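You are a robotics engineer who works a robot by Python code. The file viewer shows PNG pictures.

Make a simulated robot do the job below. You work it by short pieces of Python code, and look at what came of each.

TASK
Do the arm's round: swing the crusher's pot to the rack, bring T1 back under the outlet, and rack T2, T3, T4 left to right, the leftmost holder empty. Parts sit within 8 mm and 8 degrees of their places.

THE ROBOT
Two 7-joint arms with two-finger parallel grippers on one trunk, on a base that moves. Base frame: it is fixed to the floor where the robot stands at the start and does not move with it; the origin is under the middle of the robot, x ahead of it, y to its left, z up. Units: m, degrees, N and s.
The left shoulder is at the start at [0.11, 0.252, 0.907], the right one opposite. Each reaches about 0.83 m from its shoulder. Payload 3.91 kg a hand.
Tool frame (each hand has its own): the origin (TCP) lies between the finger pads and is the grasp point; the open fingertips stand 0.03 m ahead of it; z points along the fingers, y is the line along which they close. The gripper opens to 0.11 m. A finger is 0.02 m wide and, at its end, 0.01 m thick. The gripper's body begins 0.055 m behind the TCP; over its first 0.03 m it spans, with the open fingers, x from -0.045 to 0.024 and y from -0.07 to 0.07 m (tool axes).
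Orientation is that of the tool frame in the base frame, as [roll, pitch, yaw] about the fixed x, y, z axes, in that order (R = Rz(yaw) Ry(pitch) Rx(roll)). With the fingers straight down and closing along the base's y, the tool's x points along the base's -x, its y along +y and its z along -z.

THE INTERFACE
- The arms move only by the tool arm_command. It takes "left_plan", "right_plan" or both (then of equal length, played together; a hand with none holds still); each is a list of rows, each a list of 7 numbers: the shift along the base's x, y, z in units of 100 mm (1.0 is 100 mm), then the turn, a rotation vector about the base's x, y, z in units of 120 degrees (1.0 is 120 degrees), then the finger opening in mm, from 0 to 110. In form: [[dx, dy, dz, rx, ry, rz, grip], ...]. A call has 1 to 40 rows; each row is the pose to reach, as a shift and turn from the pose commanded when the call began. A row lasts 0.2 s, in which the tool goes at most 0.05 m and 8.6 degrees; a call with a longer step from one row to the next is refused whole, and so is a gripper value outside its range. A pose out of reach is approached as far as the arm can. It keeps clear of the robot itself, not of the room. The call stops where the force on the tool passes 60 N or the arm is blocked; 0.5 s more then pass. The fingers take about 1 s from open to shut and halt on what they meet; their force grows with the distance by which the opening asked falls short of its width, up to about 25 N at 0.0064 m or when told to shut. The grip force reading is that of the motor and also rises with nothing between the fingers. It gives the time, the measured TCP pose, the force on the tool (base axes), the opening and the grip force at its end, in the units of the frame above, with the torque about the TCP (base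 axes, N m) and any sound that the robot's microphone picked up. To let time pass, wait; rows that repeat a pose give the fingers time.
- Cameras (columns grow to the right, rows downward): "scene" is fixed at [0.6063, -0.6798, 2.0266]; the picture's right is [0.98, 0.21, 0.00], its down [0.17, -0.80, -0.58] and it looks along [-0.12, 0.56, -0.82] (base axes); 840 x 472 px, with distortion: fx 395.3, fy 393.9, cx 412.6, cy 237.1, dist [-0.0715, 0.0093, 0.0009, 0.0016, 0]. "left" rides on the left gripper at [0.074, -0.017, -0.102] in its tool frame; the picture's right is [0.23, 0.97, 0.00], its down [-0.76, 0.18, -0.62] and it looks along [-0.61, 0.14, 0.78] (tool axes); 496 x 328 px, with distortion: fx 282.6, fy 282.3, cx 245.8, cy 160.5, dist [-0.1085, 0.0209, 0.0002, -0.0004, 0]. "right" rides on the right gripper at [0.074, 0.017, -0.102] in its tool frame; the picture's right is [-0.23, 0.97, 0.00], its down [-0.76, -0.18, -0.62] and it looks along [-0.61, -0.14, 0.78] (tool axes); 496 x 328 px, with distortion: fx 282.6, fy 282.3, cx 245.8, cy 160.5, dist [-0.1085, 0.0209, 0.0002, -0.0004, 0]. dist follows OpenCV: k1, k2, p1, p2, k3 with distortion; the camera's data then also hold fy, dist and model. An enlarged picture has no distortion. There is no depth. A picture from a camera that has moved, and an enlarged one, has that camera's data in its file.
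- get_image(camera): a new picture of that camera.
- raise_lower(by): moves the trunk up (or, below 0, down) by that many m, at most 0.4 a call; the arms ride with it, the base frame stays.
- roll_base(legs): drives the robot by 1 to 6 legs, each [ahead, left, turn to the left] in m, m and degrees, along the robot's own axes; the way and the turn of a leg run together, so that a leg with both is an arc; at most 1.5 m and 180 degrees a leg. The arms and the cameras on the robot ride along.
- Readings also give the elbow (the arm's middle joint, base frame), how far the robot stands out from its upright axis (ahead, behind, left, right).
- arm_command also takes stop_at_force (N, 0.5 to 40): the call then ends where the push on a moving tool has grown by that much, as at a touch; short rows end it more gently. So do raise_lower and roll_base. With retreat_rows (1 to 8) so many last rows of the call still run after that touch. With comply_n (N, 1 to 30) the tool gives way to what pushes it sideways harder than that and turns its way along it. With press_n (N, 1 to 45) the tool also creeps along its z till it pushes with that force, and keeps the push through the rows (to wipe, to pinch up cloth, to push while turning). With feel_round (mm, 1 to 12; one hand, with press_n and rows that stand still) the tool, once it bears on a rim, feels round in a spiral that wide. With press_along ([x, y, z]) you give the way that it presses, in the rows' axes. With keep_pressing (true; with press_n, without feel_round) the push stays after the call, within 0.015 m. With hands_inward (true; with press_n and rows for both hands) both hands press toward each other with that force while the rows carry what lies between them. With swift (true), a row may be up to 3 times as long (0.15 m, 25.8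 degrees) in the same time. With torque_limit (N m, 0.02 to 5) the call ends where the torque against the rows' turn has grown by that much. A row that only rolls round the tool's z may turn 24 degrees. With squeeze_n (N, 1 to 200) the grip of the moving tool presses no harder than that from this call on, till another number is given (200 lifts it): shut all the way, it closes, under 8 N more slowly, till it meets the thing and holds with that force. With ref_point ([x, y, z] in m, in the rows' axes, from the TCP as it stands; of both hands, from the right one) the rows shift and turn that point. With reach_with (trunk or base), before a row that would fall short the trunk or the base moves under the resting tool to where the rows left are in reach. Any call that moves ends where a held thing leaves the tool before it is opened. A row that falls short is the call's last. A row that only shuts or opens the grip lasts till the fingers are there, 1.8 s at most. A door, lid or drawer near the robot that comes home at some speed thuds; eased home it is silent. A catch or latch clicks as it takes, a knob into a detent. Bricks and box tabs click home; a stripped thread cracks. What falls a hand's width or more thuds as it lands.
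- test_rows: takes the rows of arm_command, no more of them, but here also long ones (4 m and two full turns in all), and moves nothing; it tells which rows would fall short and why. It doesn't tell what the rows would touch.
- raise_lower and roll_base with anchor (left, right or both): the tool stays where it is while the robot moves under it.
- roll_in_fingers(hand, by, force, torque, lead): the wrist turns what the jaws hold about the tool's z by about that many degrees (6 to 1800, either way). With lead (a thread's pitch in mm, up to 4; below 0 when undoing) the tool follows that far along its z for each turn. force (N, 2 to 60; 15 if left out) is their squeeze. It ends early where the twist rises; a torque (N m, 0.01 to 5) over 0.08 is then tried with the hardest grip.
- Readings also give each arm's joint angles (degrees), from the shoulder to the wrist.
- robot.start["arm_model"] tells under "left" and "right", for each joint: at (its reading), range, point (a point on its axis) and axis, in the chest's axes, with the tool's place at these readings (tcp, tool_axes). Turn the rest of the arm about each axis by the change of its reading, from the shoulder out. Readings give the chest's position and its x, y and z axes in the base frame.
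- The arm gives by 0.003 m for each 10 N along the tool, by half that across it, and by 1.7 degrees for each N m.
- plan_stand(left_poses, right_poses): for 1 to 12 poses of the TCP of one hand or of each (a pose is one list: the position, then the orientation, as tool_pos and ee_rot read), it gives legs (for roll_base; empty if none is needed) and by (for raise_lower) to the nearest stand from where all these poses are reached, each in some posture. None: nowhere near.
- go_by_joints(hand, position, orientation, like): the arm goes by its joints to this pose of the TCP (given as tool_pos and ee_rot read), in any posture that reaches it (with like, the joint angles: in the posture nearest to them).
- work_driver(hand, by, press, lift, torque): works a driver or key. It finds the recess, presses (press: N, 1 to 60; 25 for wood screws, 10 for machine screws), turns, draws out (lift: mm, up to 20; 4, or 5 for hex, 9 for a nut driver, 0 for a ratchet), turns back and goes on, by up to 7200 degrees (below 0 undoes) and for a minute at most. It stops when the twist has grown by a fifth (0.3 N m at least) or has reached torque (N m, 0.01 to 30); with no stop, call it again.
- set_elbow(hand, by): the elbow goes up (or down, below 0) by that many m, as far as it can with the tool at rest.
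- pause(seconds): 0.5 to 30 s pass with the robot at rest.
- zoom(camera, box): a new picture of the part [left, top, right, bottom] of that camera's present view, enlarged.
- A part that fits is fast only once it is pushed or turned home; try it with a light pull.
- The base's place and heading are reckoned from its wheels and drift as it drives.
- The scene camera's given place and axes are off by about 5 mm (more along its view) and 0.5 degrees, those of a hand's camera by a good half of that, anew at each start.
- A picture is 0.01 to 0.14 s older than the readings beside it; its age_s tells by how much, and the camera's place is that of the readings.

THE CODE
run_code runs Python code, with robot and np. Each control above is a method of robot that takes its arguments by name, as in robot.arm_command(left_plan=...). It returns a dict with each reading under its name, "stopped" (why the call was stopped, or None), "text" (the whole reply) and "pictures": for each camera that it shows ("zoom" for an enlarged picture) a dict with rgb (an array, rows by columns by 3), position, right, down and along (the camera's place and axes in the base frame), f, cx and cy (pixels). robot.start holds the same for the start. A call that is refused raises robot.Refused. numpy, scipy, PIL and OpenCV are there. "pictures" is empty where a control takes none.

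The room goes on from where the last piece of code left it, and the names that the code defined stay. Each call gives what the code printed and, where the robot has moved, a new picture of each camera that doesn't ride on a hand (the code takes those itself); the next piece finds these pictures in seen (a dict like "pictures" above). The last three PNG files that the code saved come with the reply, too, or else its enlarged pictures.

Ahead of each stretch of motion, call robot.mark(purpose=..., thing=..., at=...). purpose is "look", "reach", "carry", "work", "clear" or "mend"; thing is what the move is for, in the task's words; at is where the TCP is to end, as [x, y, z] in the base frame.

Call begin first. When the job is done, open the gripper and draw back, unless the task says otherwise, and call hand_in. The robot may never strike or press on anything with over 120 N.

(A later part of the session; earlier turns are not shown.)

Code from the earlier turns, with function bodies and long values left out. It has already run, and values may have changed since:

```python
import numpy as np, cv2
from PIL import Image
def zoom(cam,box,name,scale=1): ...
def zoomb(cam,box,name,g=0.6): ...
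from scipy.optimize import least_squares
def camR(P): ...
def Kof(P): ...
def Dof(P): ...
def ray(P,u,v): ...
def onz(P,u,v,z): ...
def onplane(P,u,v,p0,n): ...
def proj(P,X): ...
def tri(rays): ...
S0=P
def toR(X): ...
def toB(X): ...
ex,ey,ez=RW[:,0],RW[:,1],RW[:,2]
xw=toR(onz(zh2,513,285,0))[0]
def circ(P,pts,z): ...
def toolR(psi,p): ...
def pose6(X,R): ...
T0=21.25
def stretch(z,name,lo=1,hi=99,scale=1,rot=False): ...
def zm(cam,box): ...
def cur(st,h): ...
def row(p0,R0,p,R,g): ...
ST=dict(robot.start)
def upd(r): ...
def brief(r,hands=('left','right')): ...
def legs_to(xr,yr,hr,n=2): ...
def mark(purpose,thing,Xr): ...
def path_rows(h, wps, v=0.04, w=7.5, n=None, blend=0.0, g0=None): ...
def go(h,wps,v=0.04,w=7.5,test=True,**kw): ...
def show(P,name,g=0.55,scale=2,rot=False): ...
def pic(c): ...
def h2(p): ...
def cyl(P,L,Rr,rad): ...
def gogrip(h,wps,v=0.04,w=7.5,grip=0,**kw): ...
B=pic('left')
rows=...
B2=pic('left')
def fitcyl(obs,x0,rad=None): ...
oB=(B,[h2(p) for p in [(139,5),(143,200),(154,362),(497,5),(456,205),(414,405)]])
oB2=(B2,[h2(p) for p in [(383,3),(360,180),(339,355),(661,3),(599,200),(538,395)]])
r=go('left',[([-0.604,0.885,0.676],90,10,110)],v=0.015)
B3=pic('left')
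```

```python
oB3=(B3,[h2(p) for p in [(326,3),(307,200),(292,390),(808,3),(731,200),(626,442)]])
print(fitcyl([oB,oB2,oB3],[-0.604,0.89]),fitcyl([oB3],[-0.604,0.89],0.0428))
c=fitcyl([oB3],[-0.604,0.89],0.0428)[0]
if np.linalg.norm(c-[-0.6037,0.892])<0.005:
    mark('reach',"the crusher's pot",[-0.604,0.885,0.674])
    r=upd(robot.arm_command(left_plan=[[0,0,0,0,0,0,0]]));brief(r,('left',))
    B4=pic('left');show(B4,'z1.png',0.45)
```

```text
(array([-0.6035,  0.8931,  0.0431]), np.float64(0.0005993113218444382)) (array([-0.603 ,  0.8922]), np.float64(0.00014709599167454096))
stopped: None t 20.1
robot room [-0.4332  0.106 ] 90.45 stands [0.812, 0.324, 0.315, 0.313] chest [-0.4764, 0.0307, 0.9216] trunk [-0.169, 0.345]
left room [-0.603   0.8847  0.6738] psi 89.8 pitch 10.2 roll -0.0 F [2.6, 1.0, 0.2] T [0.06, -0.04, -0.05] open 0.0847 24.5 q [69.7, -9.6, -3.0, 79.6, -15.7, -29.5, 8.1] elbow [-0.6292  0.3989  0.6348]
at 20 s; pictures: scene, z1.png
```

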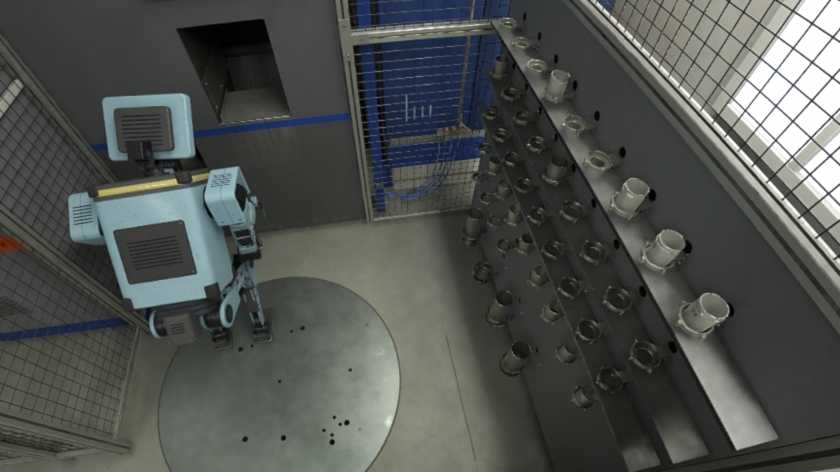

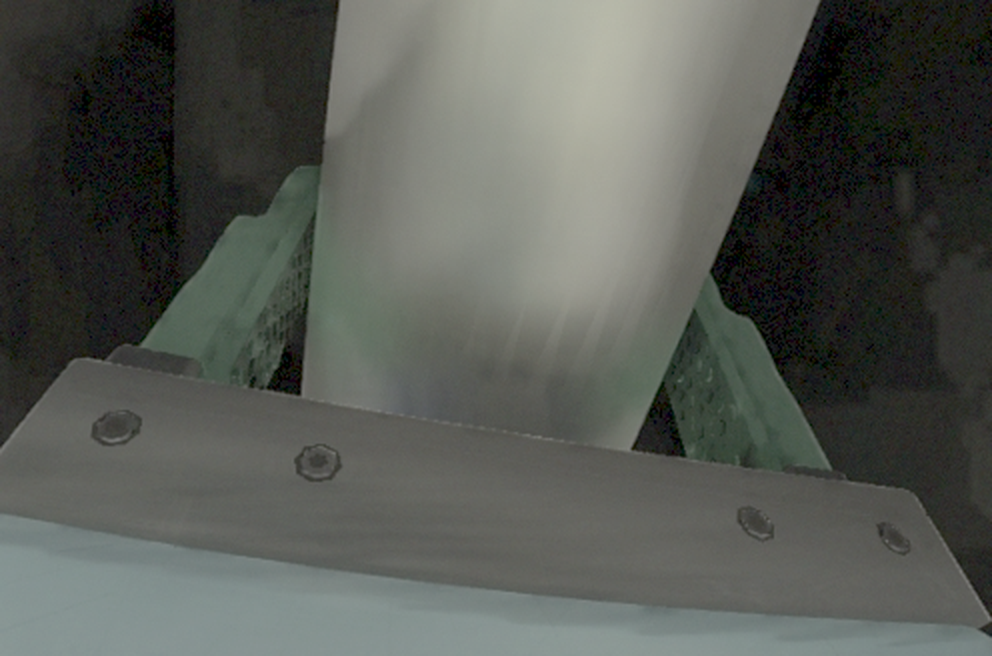

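```python
oB4=(B4,[h2(p) for p in [(337,3),(317,200),(301,392),(820,3),(743,200),(634,445)]])
print(fitcyl([oB4],[-0.604,0.89],0.043))
ZG_L=0.6738
mark('carry',"the crusher's pot",[0.875,-0.1,0.27])
r=go('left',[([-0.603,0.882,0.687],90,10,0),([-0.603,0.85,0.689],90,10,0)],v=[0.008,0.016])
B5=pic('left');show(B5,'z1.png',0.45)
```

```text
(array([-0.6048,  0.8913]), np.float64(0.00023835573694010875))
stopped: None t 21.6
robot room [-0.4332  0.106 ] 90.45 stands [0.776, 0.324, 0.316, 0.313] chest [-0.4763, 0.0305, 0.9208] trunk [-0.169, 0.345]
left room [-0.6035  0.8499  0.688 ] psi 90.0 pitch 10.2 roll 0.0 F [1.1, 1.0, -8.5] T [-0.05, 0.01, 0.0] open 0.0847 24.5 q [64.3, -9.9, -4.5, 91.0, -15.3, -35.6, 6.7] elbow [-0.6262  0.3729  0.6186]
at 22 s; pictures: scene, z1.png
```

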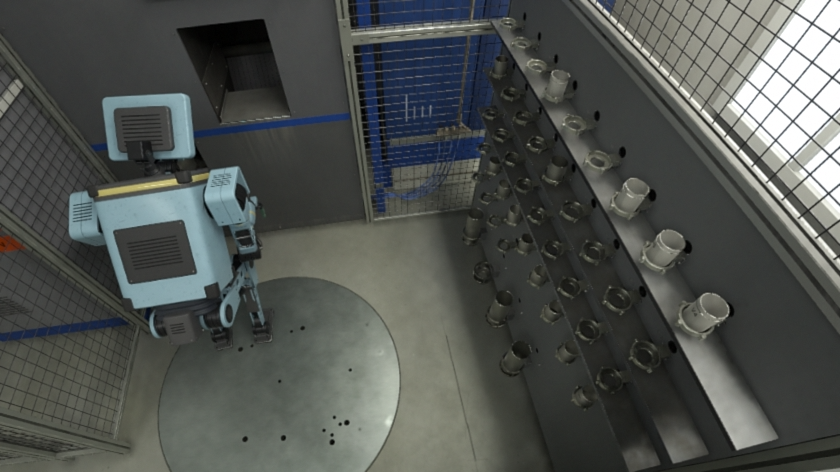

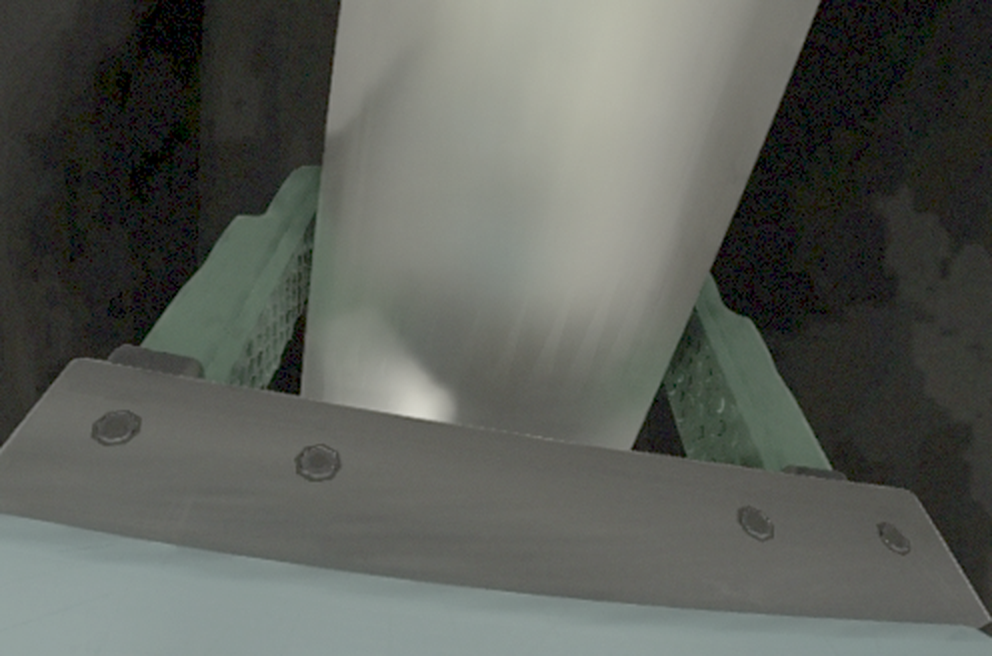

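```python
r=go('left',[([-0.603,0.69,0.689],90,10,0),([-0.608,0.655,0.675],90,10,0),([-0.63,0.61,0.55],85,10,0)],v=[0.03,0.035,0.035])
if r and not r['stopped'] and r['left_opening']>0.08:
    L=legs_to(0.24,-0.10,0,2);print(L)
    r=upd(robot.roll_base(legs=L));brief(r)
```

```text
stopped: None t 25.0
robot room [-0.4332  0.106 ] 90.45 stands [0.539, 0.324, 0.308, 0.313] chest [-0.4762, 0.0303, 0.9208] trunk [-0.169, 0.345]
left room [-0.6291  0.608   0.5543] psi 85.1 pitch 9.9 roll 0.0 F [-0.3, -0.2, -8.6] T [-0.05, 0.02, 0.0] open 0.0847 24.8 q [18.5, 0.5, -8.2, 117.3, -10.6, -15.2, 8.0] elbow [-0.6847  0.1124  0.5893]
[[0.032414658414057496, -0.3598741462748347, -45.225], [0.27829722290019393, -0.23045773357208243, -45.225]]
stopped: None t 31.1
robot room [ 0.2328 -0.1028] 1.85 stands [0.539, 0.324, 0.308, 0.313] chest [0.3428, 0.0279, 0.9208] trunk [-0.169, 0.345]
left room [0.7318 0.1055 0.5536] psi -3.5 pitch 9.9 roll 0.0 F [-0.7, 0.5, -8.6] T [-0.02, 0.06, -0.01] open 0.0847 24.7 q [18.4, 0.5, -8.2, 117.5, -10.6, -15.3, 8.0] elbow [0.237  0.1511 0.5893]
right room [ 0.6358 -0.2602  0.4829] psi 1.8 pitch 90.0 roll 0.0 F [0.4, -0.5, 0.5] T [0.0, -0.01, 0.0] open 0.1101 0.0 q [34.9, -6.6, -10.3, 118.8, -8.2, -113.9, 6.2] elbow [ 0.3481 -0.3062  0.5764]
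at 31 s; pictures: scene
```

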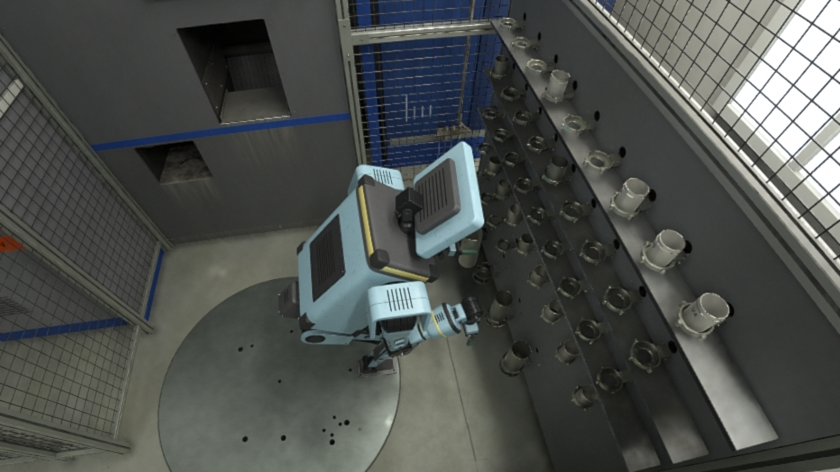

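```python
C1=zm('scene',[440,225,500,275]);show(C1,'z1.png',0.55,1)
N1=zm('scene',[160,145,215,185]);show(N1,'z2.png',0.45,1)
l=pic('left');rr=pic('right')
Image.fromarray((255*(np.hstack([l['rgb'][::-1,::-1],rr['rgb'][::-1,::-1]])/255.)**.55).astype(np.uint8)).resize((1984,656),Image.LANCZOS).save('z3.png')
```

```text
at 31 s; pictures: z1.png, z2.png, z3.png
```

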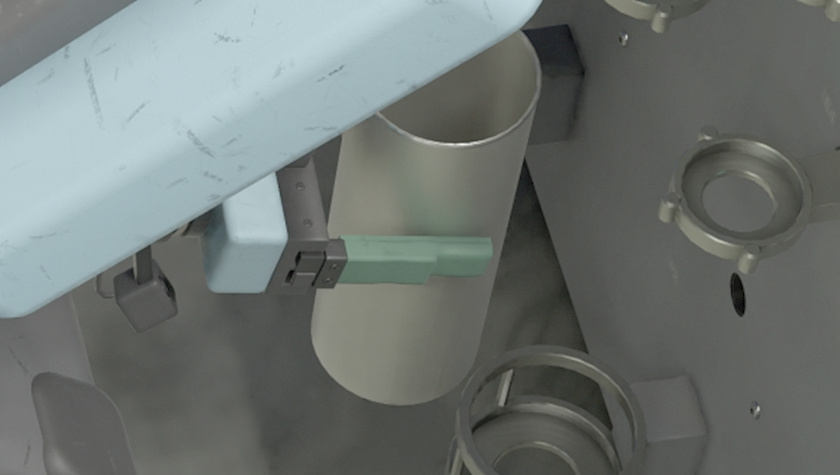

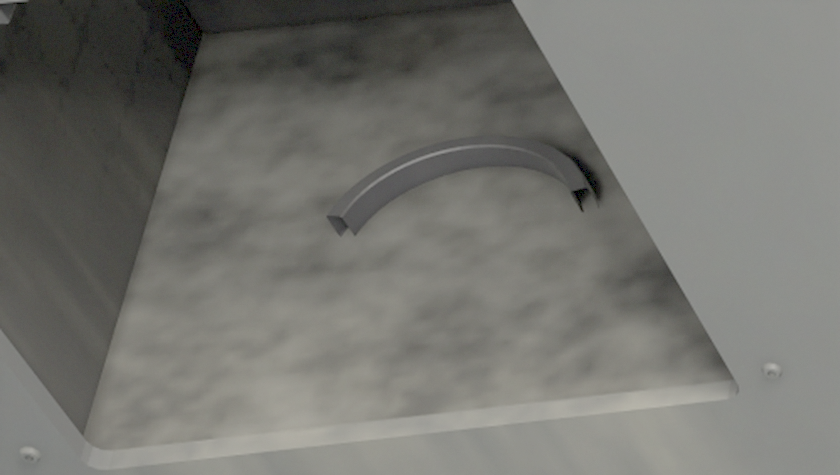

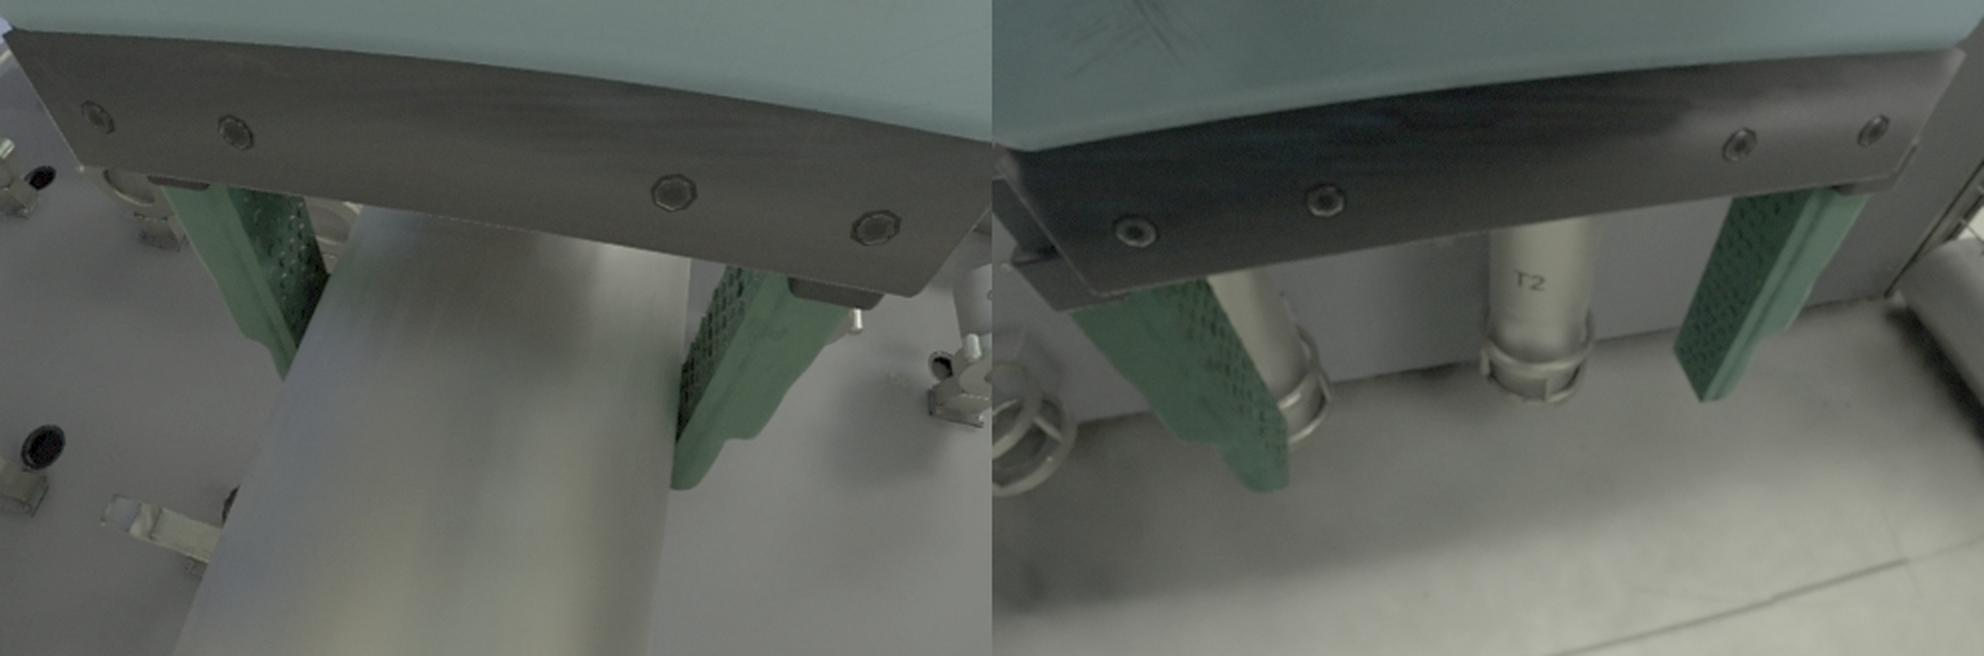

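```python
for a,b in (((778,438),(737,448)),((708,453),(672,462)),((658,464),(630,470))):
    w=toR(onplane(S0,*a,ex*xw,ex));print('shelf',w,toR(onz(S0,*b,w[2])))
print('ring',circ(N1,[(355,235),(380,207),(420,180),(460,169),(500,166),(540,171),(565,184),(583,211)],0.523))
D1=rr;D1a=zm('right',[185,115,265,175]);D1b=zm('right',[440,70,496,170]);D1c=zm('right',[310,95,400,200])
show(D1a,'z1.png');show(D1b,'z2.png');show(D1c,'z3.png')
```

```text
shelf [ 0.9687 -0.8759  1.2916] [ 0.8835 -0.8742  1.2916]
shelf [ 0.9687 -0.8752  1.0873] [ 0.8795 -0.8747  1.0873]
shelf [ 0.9687 -0.8763  0.8709] [ 0.8881 -0.8743  0.8709]
ring (array([-0.6382,  0.8773]), np.float64(0.054908027598618334), np.float64(0.0007792664785291743))
at 31 s; pictures: z1.png, z2.png, z3.png
```

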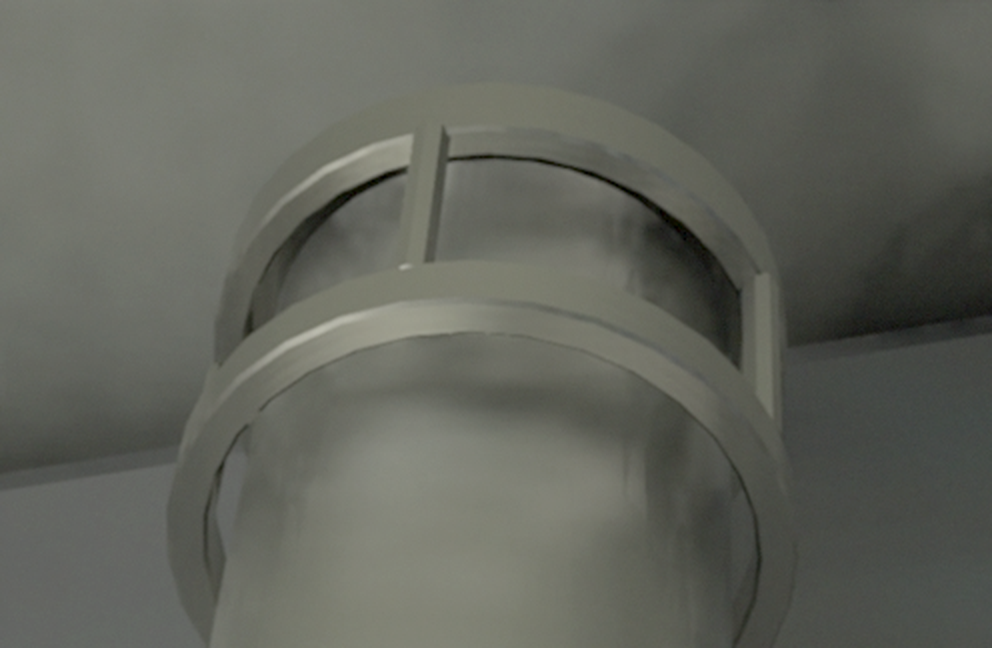

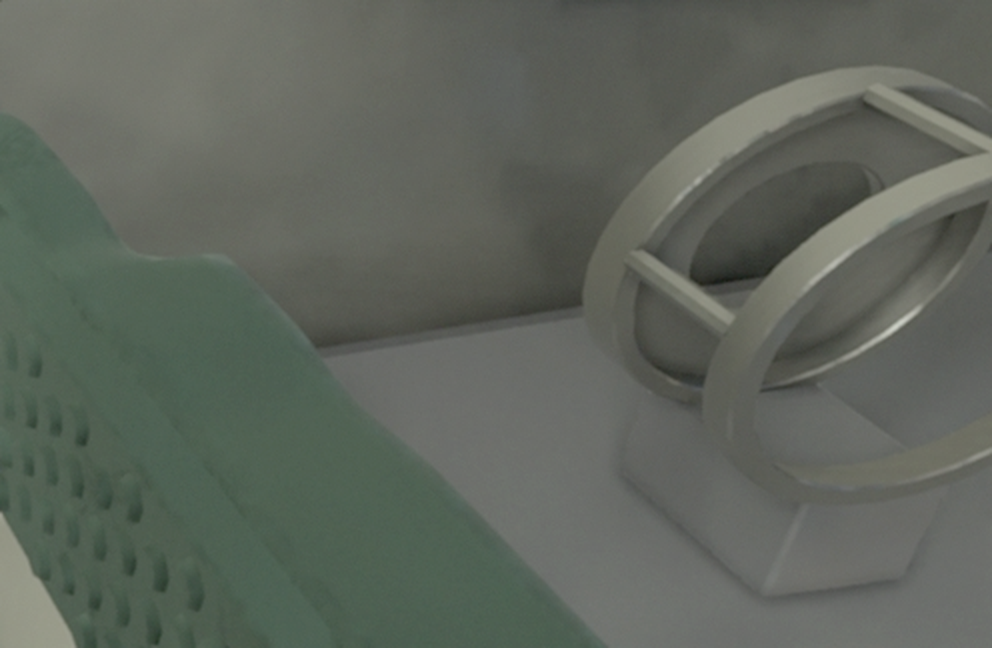

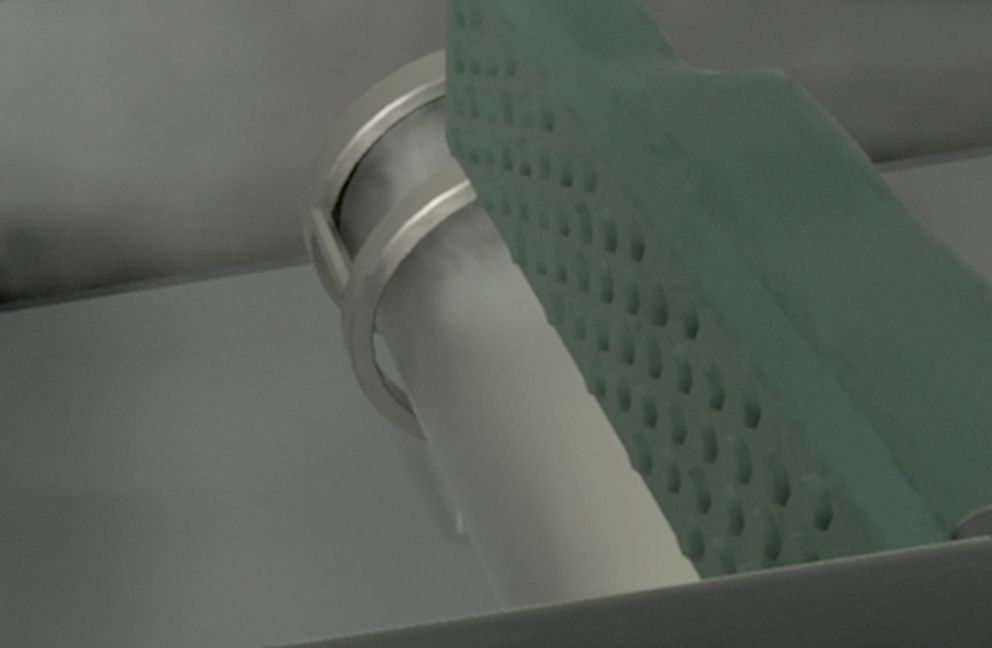

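```python
r=upd(robot.raise_lower(by=-0.155));brief(r)
D2=pic('right');show(D2,'z1.png',rot=True)
C2=zm('scene',[430,225,510,295]);show(C2,'z2.png',0.55,1)
```

```text
stopped: None t 32.5
robot room [ 0.2331 -0.103 ] 1.75 stands [0.539, 0.32, 0.308, 0.313] chest [0.3648, 0.0385, 0.844] trunk [-0.1, 0.415]
left room [0.7322 0.1049 0.4839] psi -3.6 pitch 10.3 roll -0.1 F [1.0, 0.3, -8.8] T [-0.03, 0.05, 0.01] open 0.0847 24.5 q [18.5, 0.5, -8.4, 122.0, -10.7, -16.0, 7.6] elbow [0.238  0.1484 0.5185]
right room [ 0.636  -0.2616  0.4141] psi 1.8 pitch 89.9 roll -0.0 F [0.4, -0.6, -0.3] T [0.0, 0.03, -0.03] open 0.1101 0.0 q [35.5, -7.3, -10.8, 123.7, -9.7, -115.3, 5.4] elbow [ 0.3462 -0.302   0.4979]
at 33 s; pictures: scene, z1.png, z2.png
```

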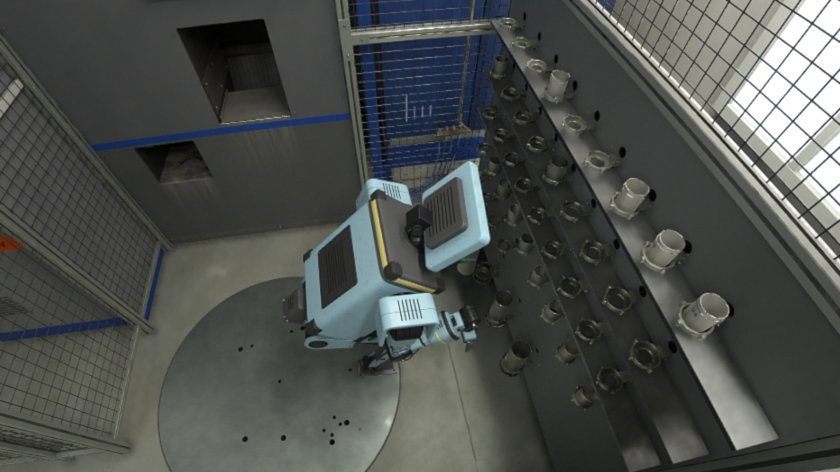

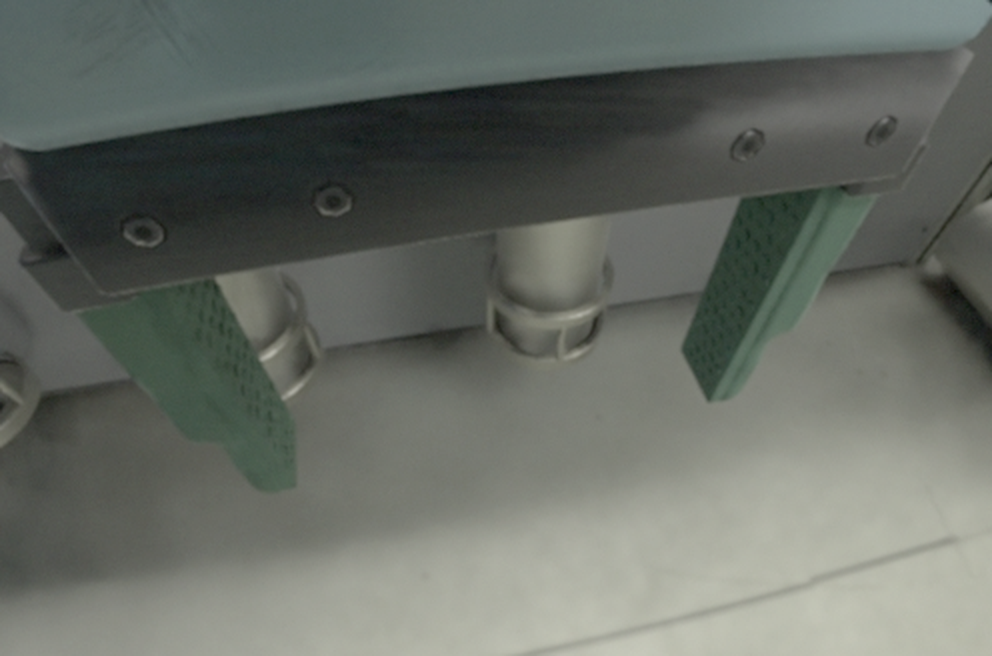

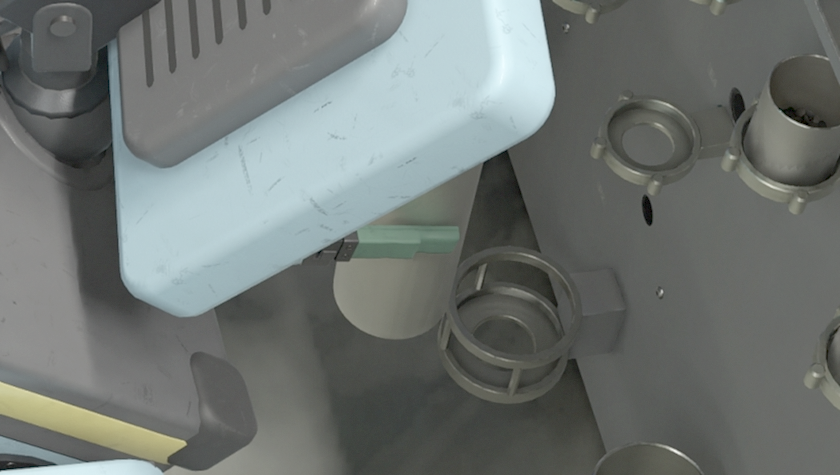

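```python
print(r['text'])
D2a=zm('right',[180,135,265,200])
mark('reach','T1',[0.872,-0.1,0.267])
r=go('right',[([0.70,-0.175,0.385],20,52,110)])
D3=pic('right');show(D3,'z1.png',rot=True)
```

```text
t: 32.5
left_tool_pos: [0.6444, 0.3631, 0.4839]
left_ee_rot: [-179.4, 79.7, -161.8]
left_force: [1.0, 0.3, -8.8]
left_torque: [-0.03, 0.05, 0.01]
left_opening: 0.0847
left_gripper_force: 24.5
left_joint angles: [18.5, 0.5, -8.4, 122.0, -10.7, -16.0, 7.6]
left_elbow: [0.168, 0.2246, 0.5185]
right_tool_pos: [0.6876, -0.0133, 0.4141]
right_ee_rot: [-180.0, 0.1, -157.0]
right_force: [0.4, -0.6, -0.3]
right_torque: [0.0, 0.03, -0.03]
right_opening: 0.1101
right_gripper_force: 0.0
right_joint angles: [35.5, -7.3, -10.8, 123.7, -9.7, -115.3, 5.4]
right_elbow: [0.4321, -0.156, 0.4979]
right hand out of reach, approached as far as the arm can: row 1 (row 1: the arm would meet the robot's body; short by 0.085 m and 0.0 degrees)
trunk travel left (down, up): [-0.1, 0.415]
robot x, y, heading: [0.2546, -0.0115, 23.0]
stands out: [0.539, 0.32, 0.308, 0.313]
chest position: [0.3648, 0.0385, 0.844]
chest axes: [[0.6512, 0.2768, -0.7066], [-0.3913, 0.9203, -0.0002], [0.6502, 0.2766, 0.7076]]
stopped: None t 34.4
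robot room [ 0.2331 -0.103 ] 1.75 stands [0.539, 0.32, 0.308, 0.312] chest [0.3648, 0.0386, 0.844] trunk [-0.1, 0.415]
right room [ 0.7013 -0.1744  0.3839] psi 19.8 pitch 52.0 roll -0.0 F [0.1, -0.7, -0.2] T [-0.01, -0.01, -0.03] open 0.1101 0.0 q [28.5, -1.3, -22.9, 116.2, -9.1, -63.4, 2.4] elbow [ 0.3075 -0.3295  0.5029]
at 34 s; pictures: scene, z1.png
```

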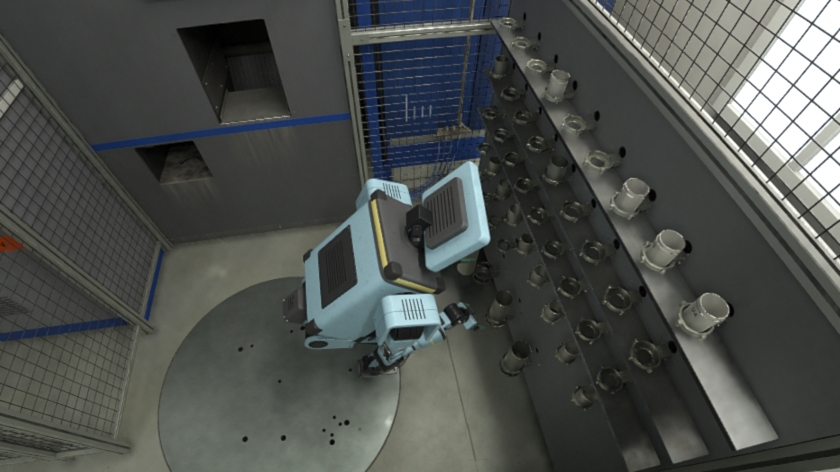

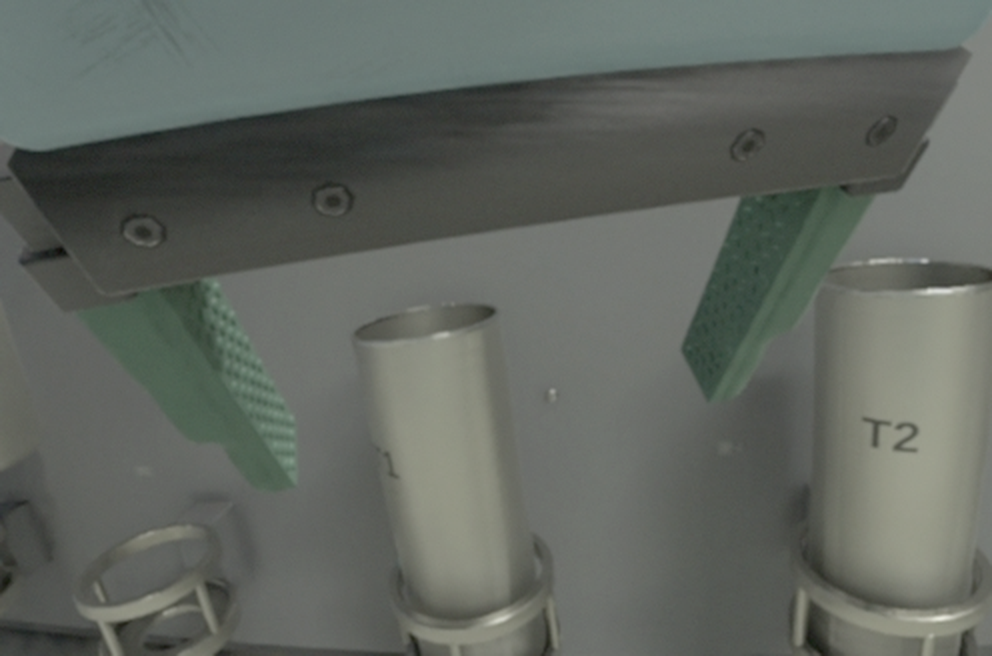

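```python
D3a=zm('right',[212,0,308,66]);show(D3a,'z1.png')
D3b=zm('right',[225,110,335,183]);show(D3b,'z2.png')
D3c=zm('right',[368,0,468,70]);show(D3c,'z3.png')
D3d=zm('right',[0,0,110,75])
```

```text
at 34 s; pictures: z1.png, z2.png, z3.png
```

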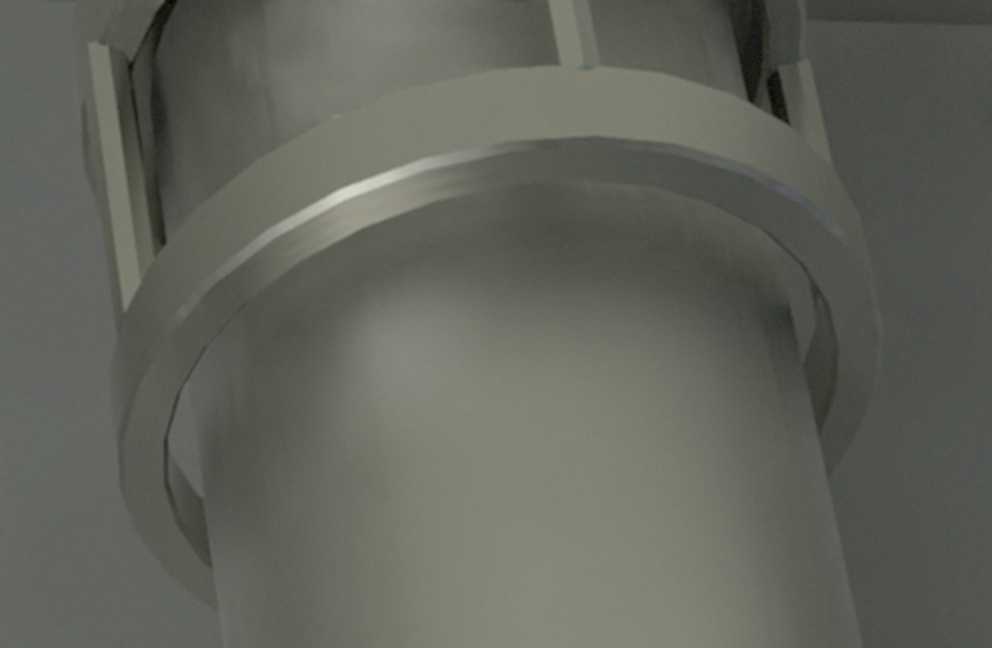

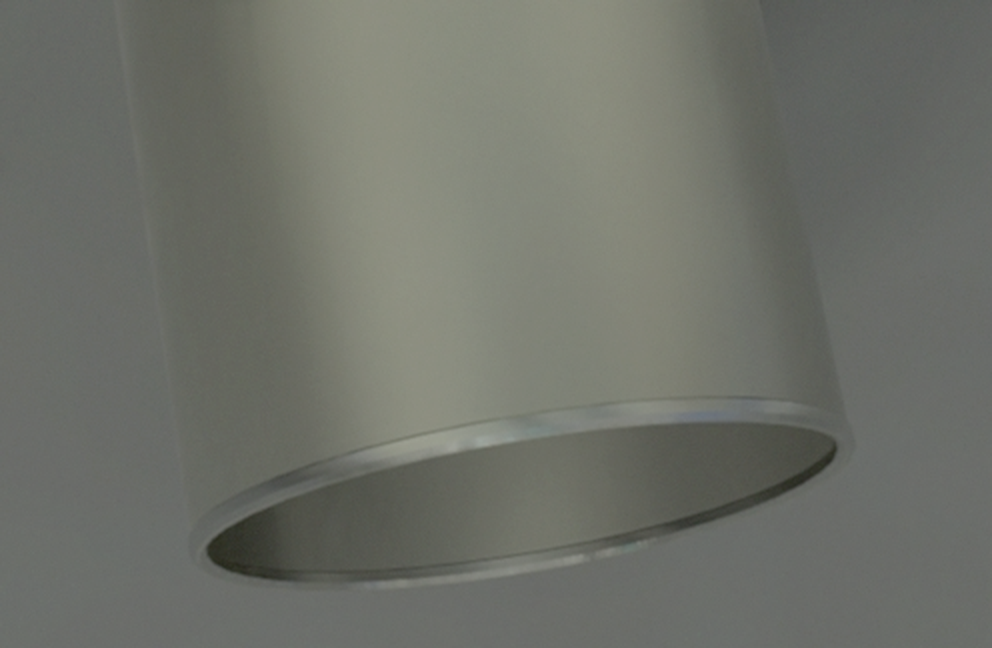

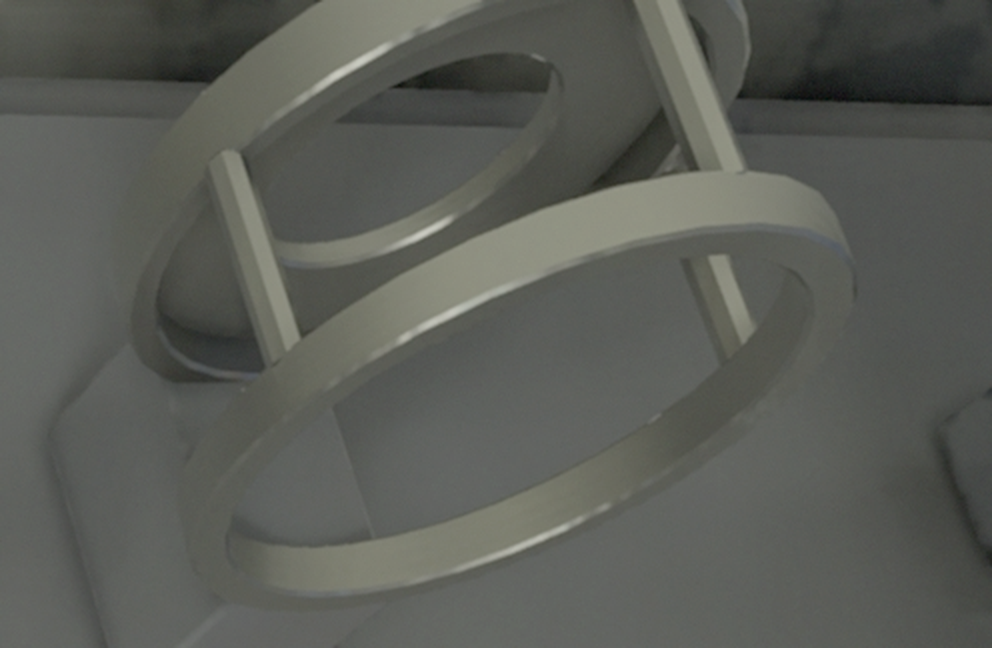

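```python
H=lambda pts:[h2(p) for p in pts]
oD3=[(D3a,H([(203,495),(224,645),(805,365),(862,645)])),(D3b,H([(114,3),(188,510),(758,3),(845,400)]))]
print('T1',fitcyl(oD3,[0.88,-0.1],0.043))
for z in (0.335,0.34,0.345,0.35):
    print('rim',z,circ(D3b,H([(199,552),(240,513),(350,468),(500,432),(700,411),(800,417),(846,442),(800,485),(650,537),(500,571),(350,584),(240,577)]),z))
r3o=H([(120,465),(135,385),(180,315),(270,238),(380,182),(490,150),(600,137),(700,151),(790,190),(850,245),(880,330),(868,405),(835,468),(135,520),(175,577)])
r3i=H([(165,470),(178,395),(210,340),(280,275),(400,215),(560,181),(660,190),(765,232),(815,280),(838,350),(830,405),(180,530)])
r2i=H([(226,545),(245,487),(330,400),(450,322),(600,265),(710,254),(785,266),(812,305),(790,365),(720,430),(620,497),(500,553),(370,590),(280,590)])
r4i=H([(203,520),(220,462),(262,408),(350,355),(480,332),(600,358),(690,410),(745,480),(762,555),(750,620),(215,590)])
for z in (0.165,0.17,0.175,0.18,0.185):
    print(z,'H3 out',circ(D3a,r3o,z),'in',circ(D3a,r3i,z),'\n   H2 in',circ(D3c,r2i,z),'H4 in (D1)',circ(D1a,r4i,z))
p0,R0=cur(ST,'right')
print(robot.test_rows(right_plan=[row(p0,R0,toB([0.79,-0.13,0.267]),toolR(20+T0,10),110),row(p0,R0,toB([0.875,-0.1,0.267]),toolR(20+T0,10),110)])['text'])
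```

```text
T1 (array([ 0.8812, -0.094 ]), np.float64(0.00040750934016578477))
rim 0.335 (array([ 0.9732, -0.0629]), np.float64(0.05547780472474651), np.float64(0.001049971917266659))
rim 0.34 (array([ 0.9501, -0.0708]), np.float64(0.05222968969403294), np.float64(0.0009884981516187247))
rim 0.345 (array([ 0.927 , -0.0787]), np.float64(0.04898157466330712), np.float64(0.0009270243859707942))
rim 0.35 (array([ 0.904 , -0.0866]), np.float64(0.04573345963258237), np.float64(0.0008655506203228833))
0.165 H3 out (array([ 0.9094, -0.0839]), np.float64(0.05920742635689341), np.float64(0.0002642154223630869)) in (array([ 0.9103, -0.0838]), np.float64(0.05279019071441678), np.float64(0.00016821138250783295)) 
   H2 in (array([0.9108, 0.2023]), np.float64(0.0533516683337361), np.float64(0.0009046444400627941)) H4 in (D1) (array([ 0.8969, -0.3577]), np.float64(0.050466966174318215), np.float64(0.00022519822871605819))
0.17 H3 out (array([ 0.9029, -0.0861]), np.float64(0.05804831464278106), np.float64(0.000259042841659056)) in (array([ 0.9038, -0.0861]), np.float64(0.051756710081793944), np.float64(0.00016491828574766537)) 
   H2 in (array([0.9043, 0.1944]), np.float64(0.05230719557856433), np.float64(0.0008869340947209466)) H4 in (D1) (array([ 0.8929, -0.3564]), np.float64(0.04986944111897454), np.float64(0.0002225318987525745))
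0.175 H3 out (array([ 0.8965, -0.0883]), np.float64(0.05688920292866535), np.float64(0.0002538702609549803)) in (array([ 0.8973, -0.0883]), np.float64(0.05072322944916897), np.float64(0.00016162518898754936)) 
   H2 in (array([0.8978, 0.1866]), np.float64(0.0512627228234096), np.float64(0.0008692237493790446)) H4 in (D1) (array([ 0.8889, -0.355 ]), np.float64(0.04927191606362976), np.float64(0.0002198655687890896))
0.18 H3 out (array([ 0.89  , -0.0905]), np.float64(0.05573009121455408), np.float64(0.000248697680250932)) in (array([ 0.8908, -0.0905]), np.float64(0.04968974881655306), np.float64(0.00015833209222740547)) 
   H2 in (array([0.8913, 0.1788]), np.float64(0.05021825006824816), np.float64(0.0008515134040371818)) H4 in (D1) (array([ 0.8849, -0.3537]), np.float64(0.048674391008304646), np.float64(0.00021719923882562283))
0.185 H3 out (array([ 0.8835, -0.0928]), np.float64(0.054570979500430876), np.float64(0.0002435250995468777)) in (array([ 0.8843, -0.0928]), np.float64(0.04865626818391871), np.float64(0.00015503899546727537)) 
   H2 in (array([0.8848, 0.1709]), np.float64(0.04917377731307402), np.float64(0.0008338030586953366)) H4 in (D1) (array([ 0.8809, -0.3524]), np.float64(0.04807686595295042), np.float64(0.00021453290886211347))
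right hand would fall short: row 2 (row 2: the arm is stretched; short by 0.006 m and 0.0 degrees; the last pose is in reach with the trunk moved by -0.05 m; with reach_with the robot looks for a place from which the rows are in reach)
at 34 s; pictures: scene
```

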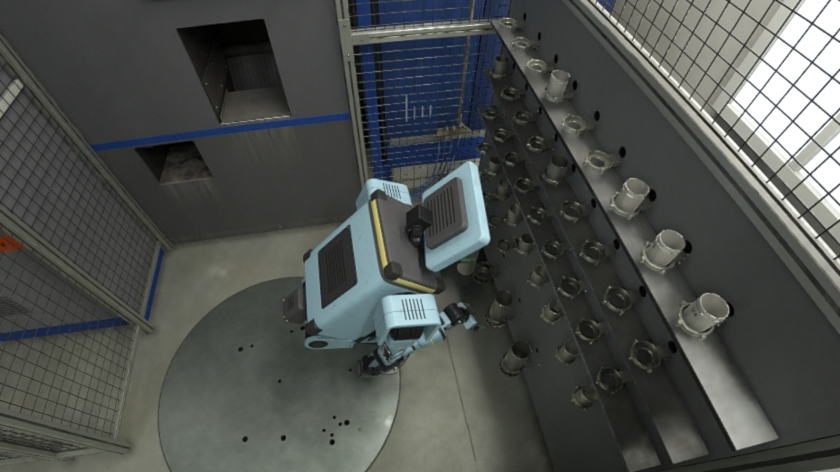

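```python
r=upd(robot.raise_lower(by=-0.07));brief(r)
D4=pic('right');D4a=zm('right',[212,20,330,120]);D4c=zm('right',[370,15,490,115]);D4d=zm('right',[0,20,115,130])
def back(c,psi,d): return [c[0]-d*np.cos(np.radians(psi)),c[1]-d*np.sin(np.radians(psi))]
cT1=[0.8812,-0.094]
r=go('right',[(back(cT1,20,0.095)+[0.273],20,10,110)])
D5=pic('right');show(D5,'z1.png');show(D4a,'z2.png');show(D4,'z3.png',rot=True)
```

```text
stopped: None t 35.8
robot room [ 0.2331 -0.103 ] 1.75 stands [0.539, 0.312, 0.308, 0.335] chest [0.3818, 0.0449, 0.7763] trunk [-0.03, 0.485]
left room [0.7308 0.1053 0.414 ] psi -3.4 pitch 9.9 roll -0.1 F [0.5, 0.5, -8.2] T [-0.04, 0.09, -0.02] open 0.0847 24.3 q [17.4, -0.8, -7.6, 123.3, -7.0, -13.3, 2.6] elbow [0.239  0.144  0.4605]
right room [ 0.7014 -0.1744  0.3155] psi 19.8 pitch 52.0 roll -0.0 F [-0.4, -0.4, 0.9] T [0.0, 0.0, -0.01] open 0.1101 0.0 q [30.7, 5.0, -28.0, 118.3, -10.1, -63.6, 10.4] elbow [ 0.3243 -0.3686  0.4353]
stopped: None t 38.9
robot room [ 0.2331 -0.103 ] 1.75 stands [0.606, 0.312, 0.308, 0.393] chest [0.3819, 0.0449, 0.7762] trunk [-0.03, 0.485]
right room [ 0.7928 -0.1261  0.2733] psi 20.4 pitch 10.2 roll -0.4 F [0.1, -0.1, -0.3] T [0.0, -0.01, 0.03] open 0.1101 0.2 q [52.1, 14.8, -54.4, 79.7, -89.2, -32.1, 110.1] elbow [ 0.4403 -0.4094  0.435 ]
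at 39 s; pictures: scene, z1.png, z2.png, z3.png
```

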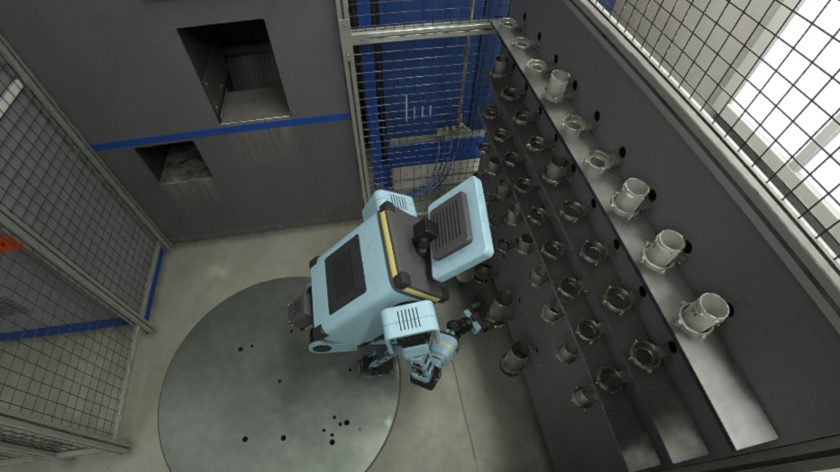

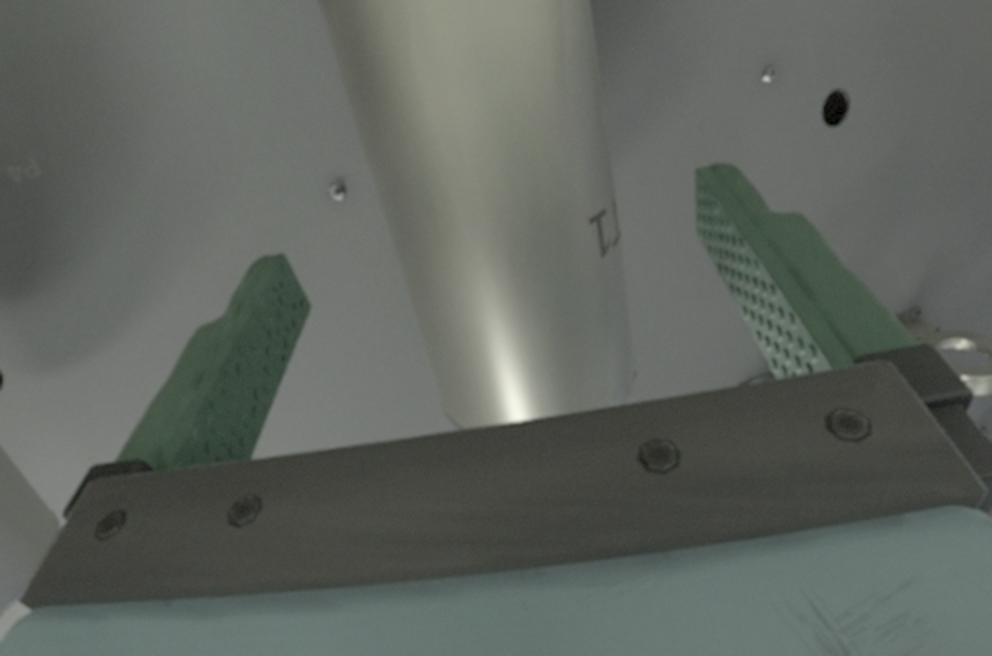

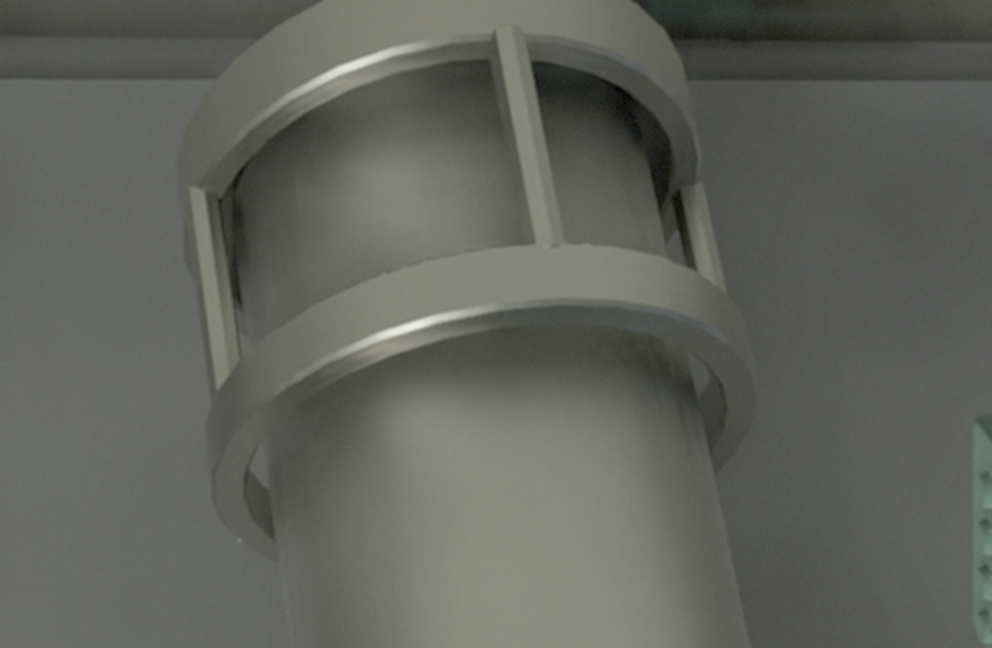

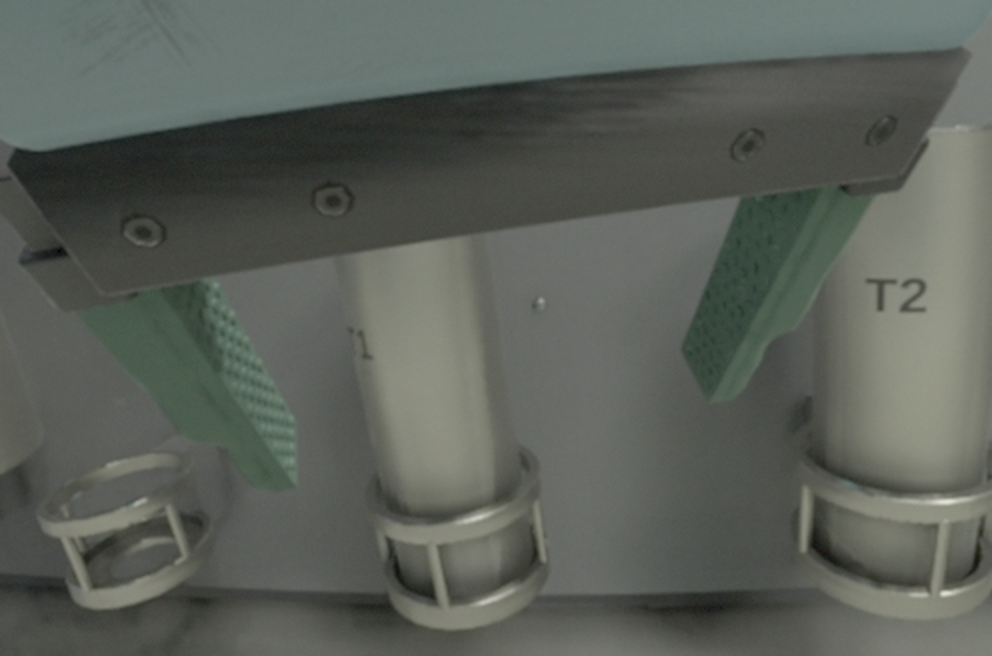

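```python
oD5=(D5,H([(319,3),(380,200),(440,400),(591,3),(615,200),(633,360)]))
c5=fitcyl([oD5],cT1,0.043);print(c5)
oD4=(D4a,H([(271,490),(291,645),(701,400),(749,645)]));print(fitcyl([oD4],cT1,0.043))
r3i4=H([(244,485),(255,450),(300,404),(400,357),(500,331),(600,325),(670,343),(712,372),(726,400),(718,435),(255,520)])
for z in (0.183,0.185,0.187,0.189): print(z,circ(D4a,r3i4,z),circ(D3a,r3i,z))
c=c5[0]
if np.linalg.norm(c-cT1)<0.005:
    r=go('right',[(back(c,20,0.007)+[0.273],20,10,110)],v=0.017)
    D6=pic('right');show(D6,'z1.png')
```

```text
(array([ 0.8809, -0.0965]), np.float64(0.0010692059465538181))
(array([ 0.8816, -0.0952]), np.float64(0.0004045925962187502))
0.183 (array([ 0.8914, -0.092 ]), np.float64(0.04946463610505755), np.float64(0.00040042844910606173)) (array([ 0.8869, -0.0919]), np.float64(0.049069660436974694), np.float64(0.00015635623417131544))
0.185 (array([ 0.8877, -0.0933]), np.float64(0.048877866993495674), np.float64(0.00039567840819138857)) (array([ 0.8843, -0.0928]), np.float64(0.04865626818391871), np.float64(0.00015503899546727537))
0.187 (array([ 0.884 , -0.0945]), np.float64(0.048291097881922124), np.float64(0.0003909283672767716)) (array([ 0.8817, -0.0937]), np.float64(0.04824287593086895), np.float64(0.00015372175676321064))
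0.189 (array([ 0.8804, -0.0958]), np.float64(0.04770432877036416), np.float64(0.000386178326362089)) (array([ 0.8791, -0.0945]), np.float64(0.04782948367782626), np.float64(0.00015240451805915227))
stopped: None t 40.6
robot room [ 0.2332 -0.103 ] 1.75 stands [0.686, 0.312, 0.308, 0.347] chest [0.3819, 0.0449, 0.7762] trunk [-0.03, 0.485]
right room [ 0.8717 -0.1     0.2717] psi 20.1 pitch 9.9 roll -0.0 F [0.3, -0.7, -0.2] T [0.03, -0.03, 0.0] open 0.1101 0.1 q [63.9, 6.7, -54.8, 62.6, -91.8, -29.4, 118.2] elbow [ 0.5043 -0.3609  0.4457]
at 41 s; pictures: scene, z1.png
```

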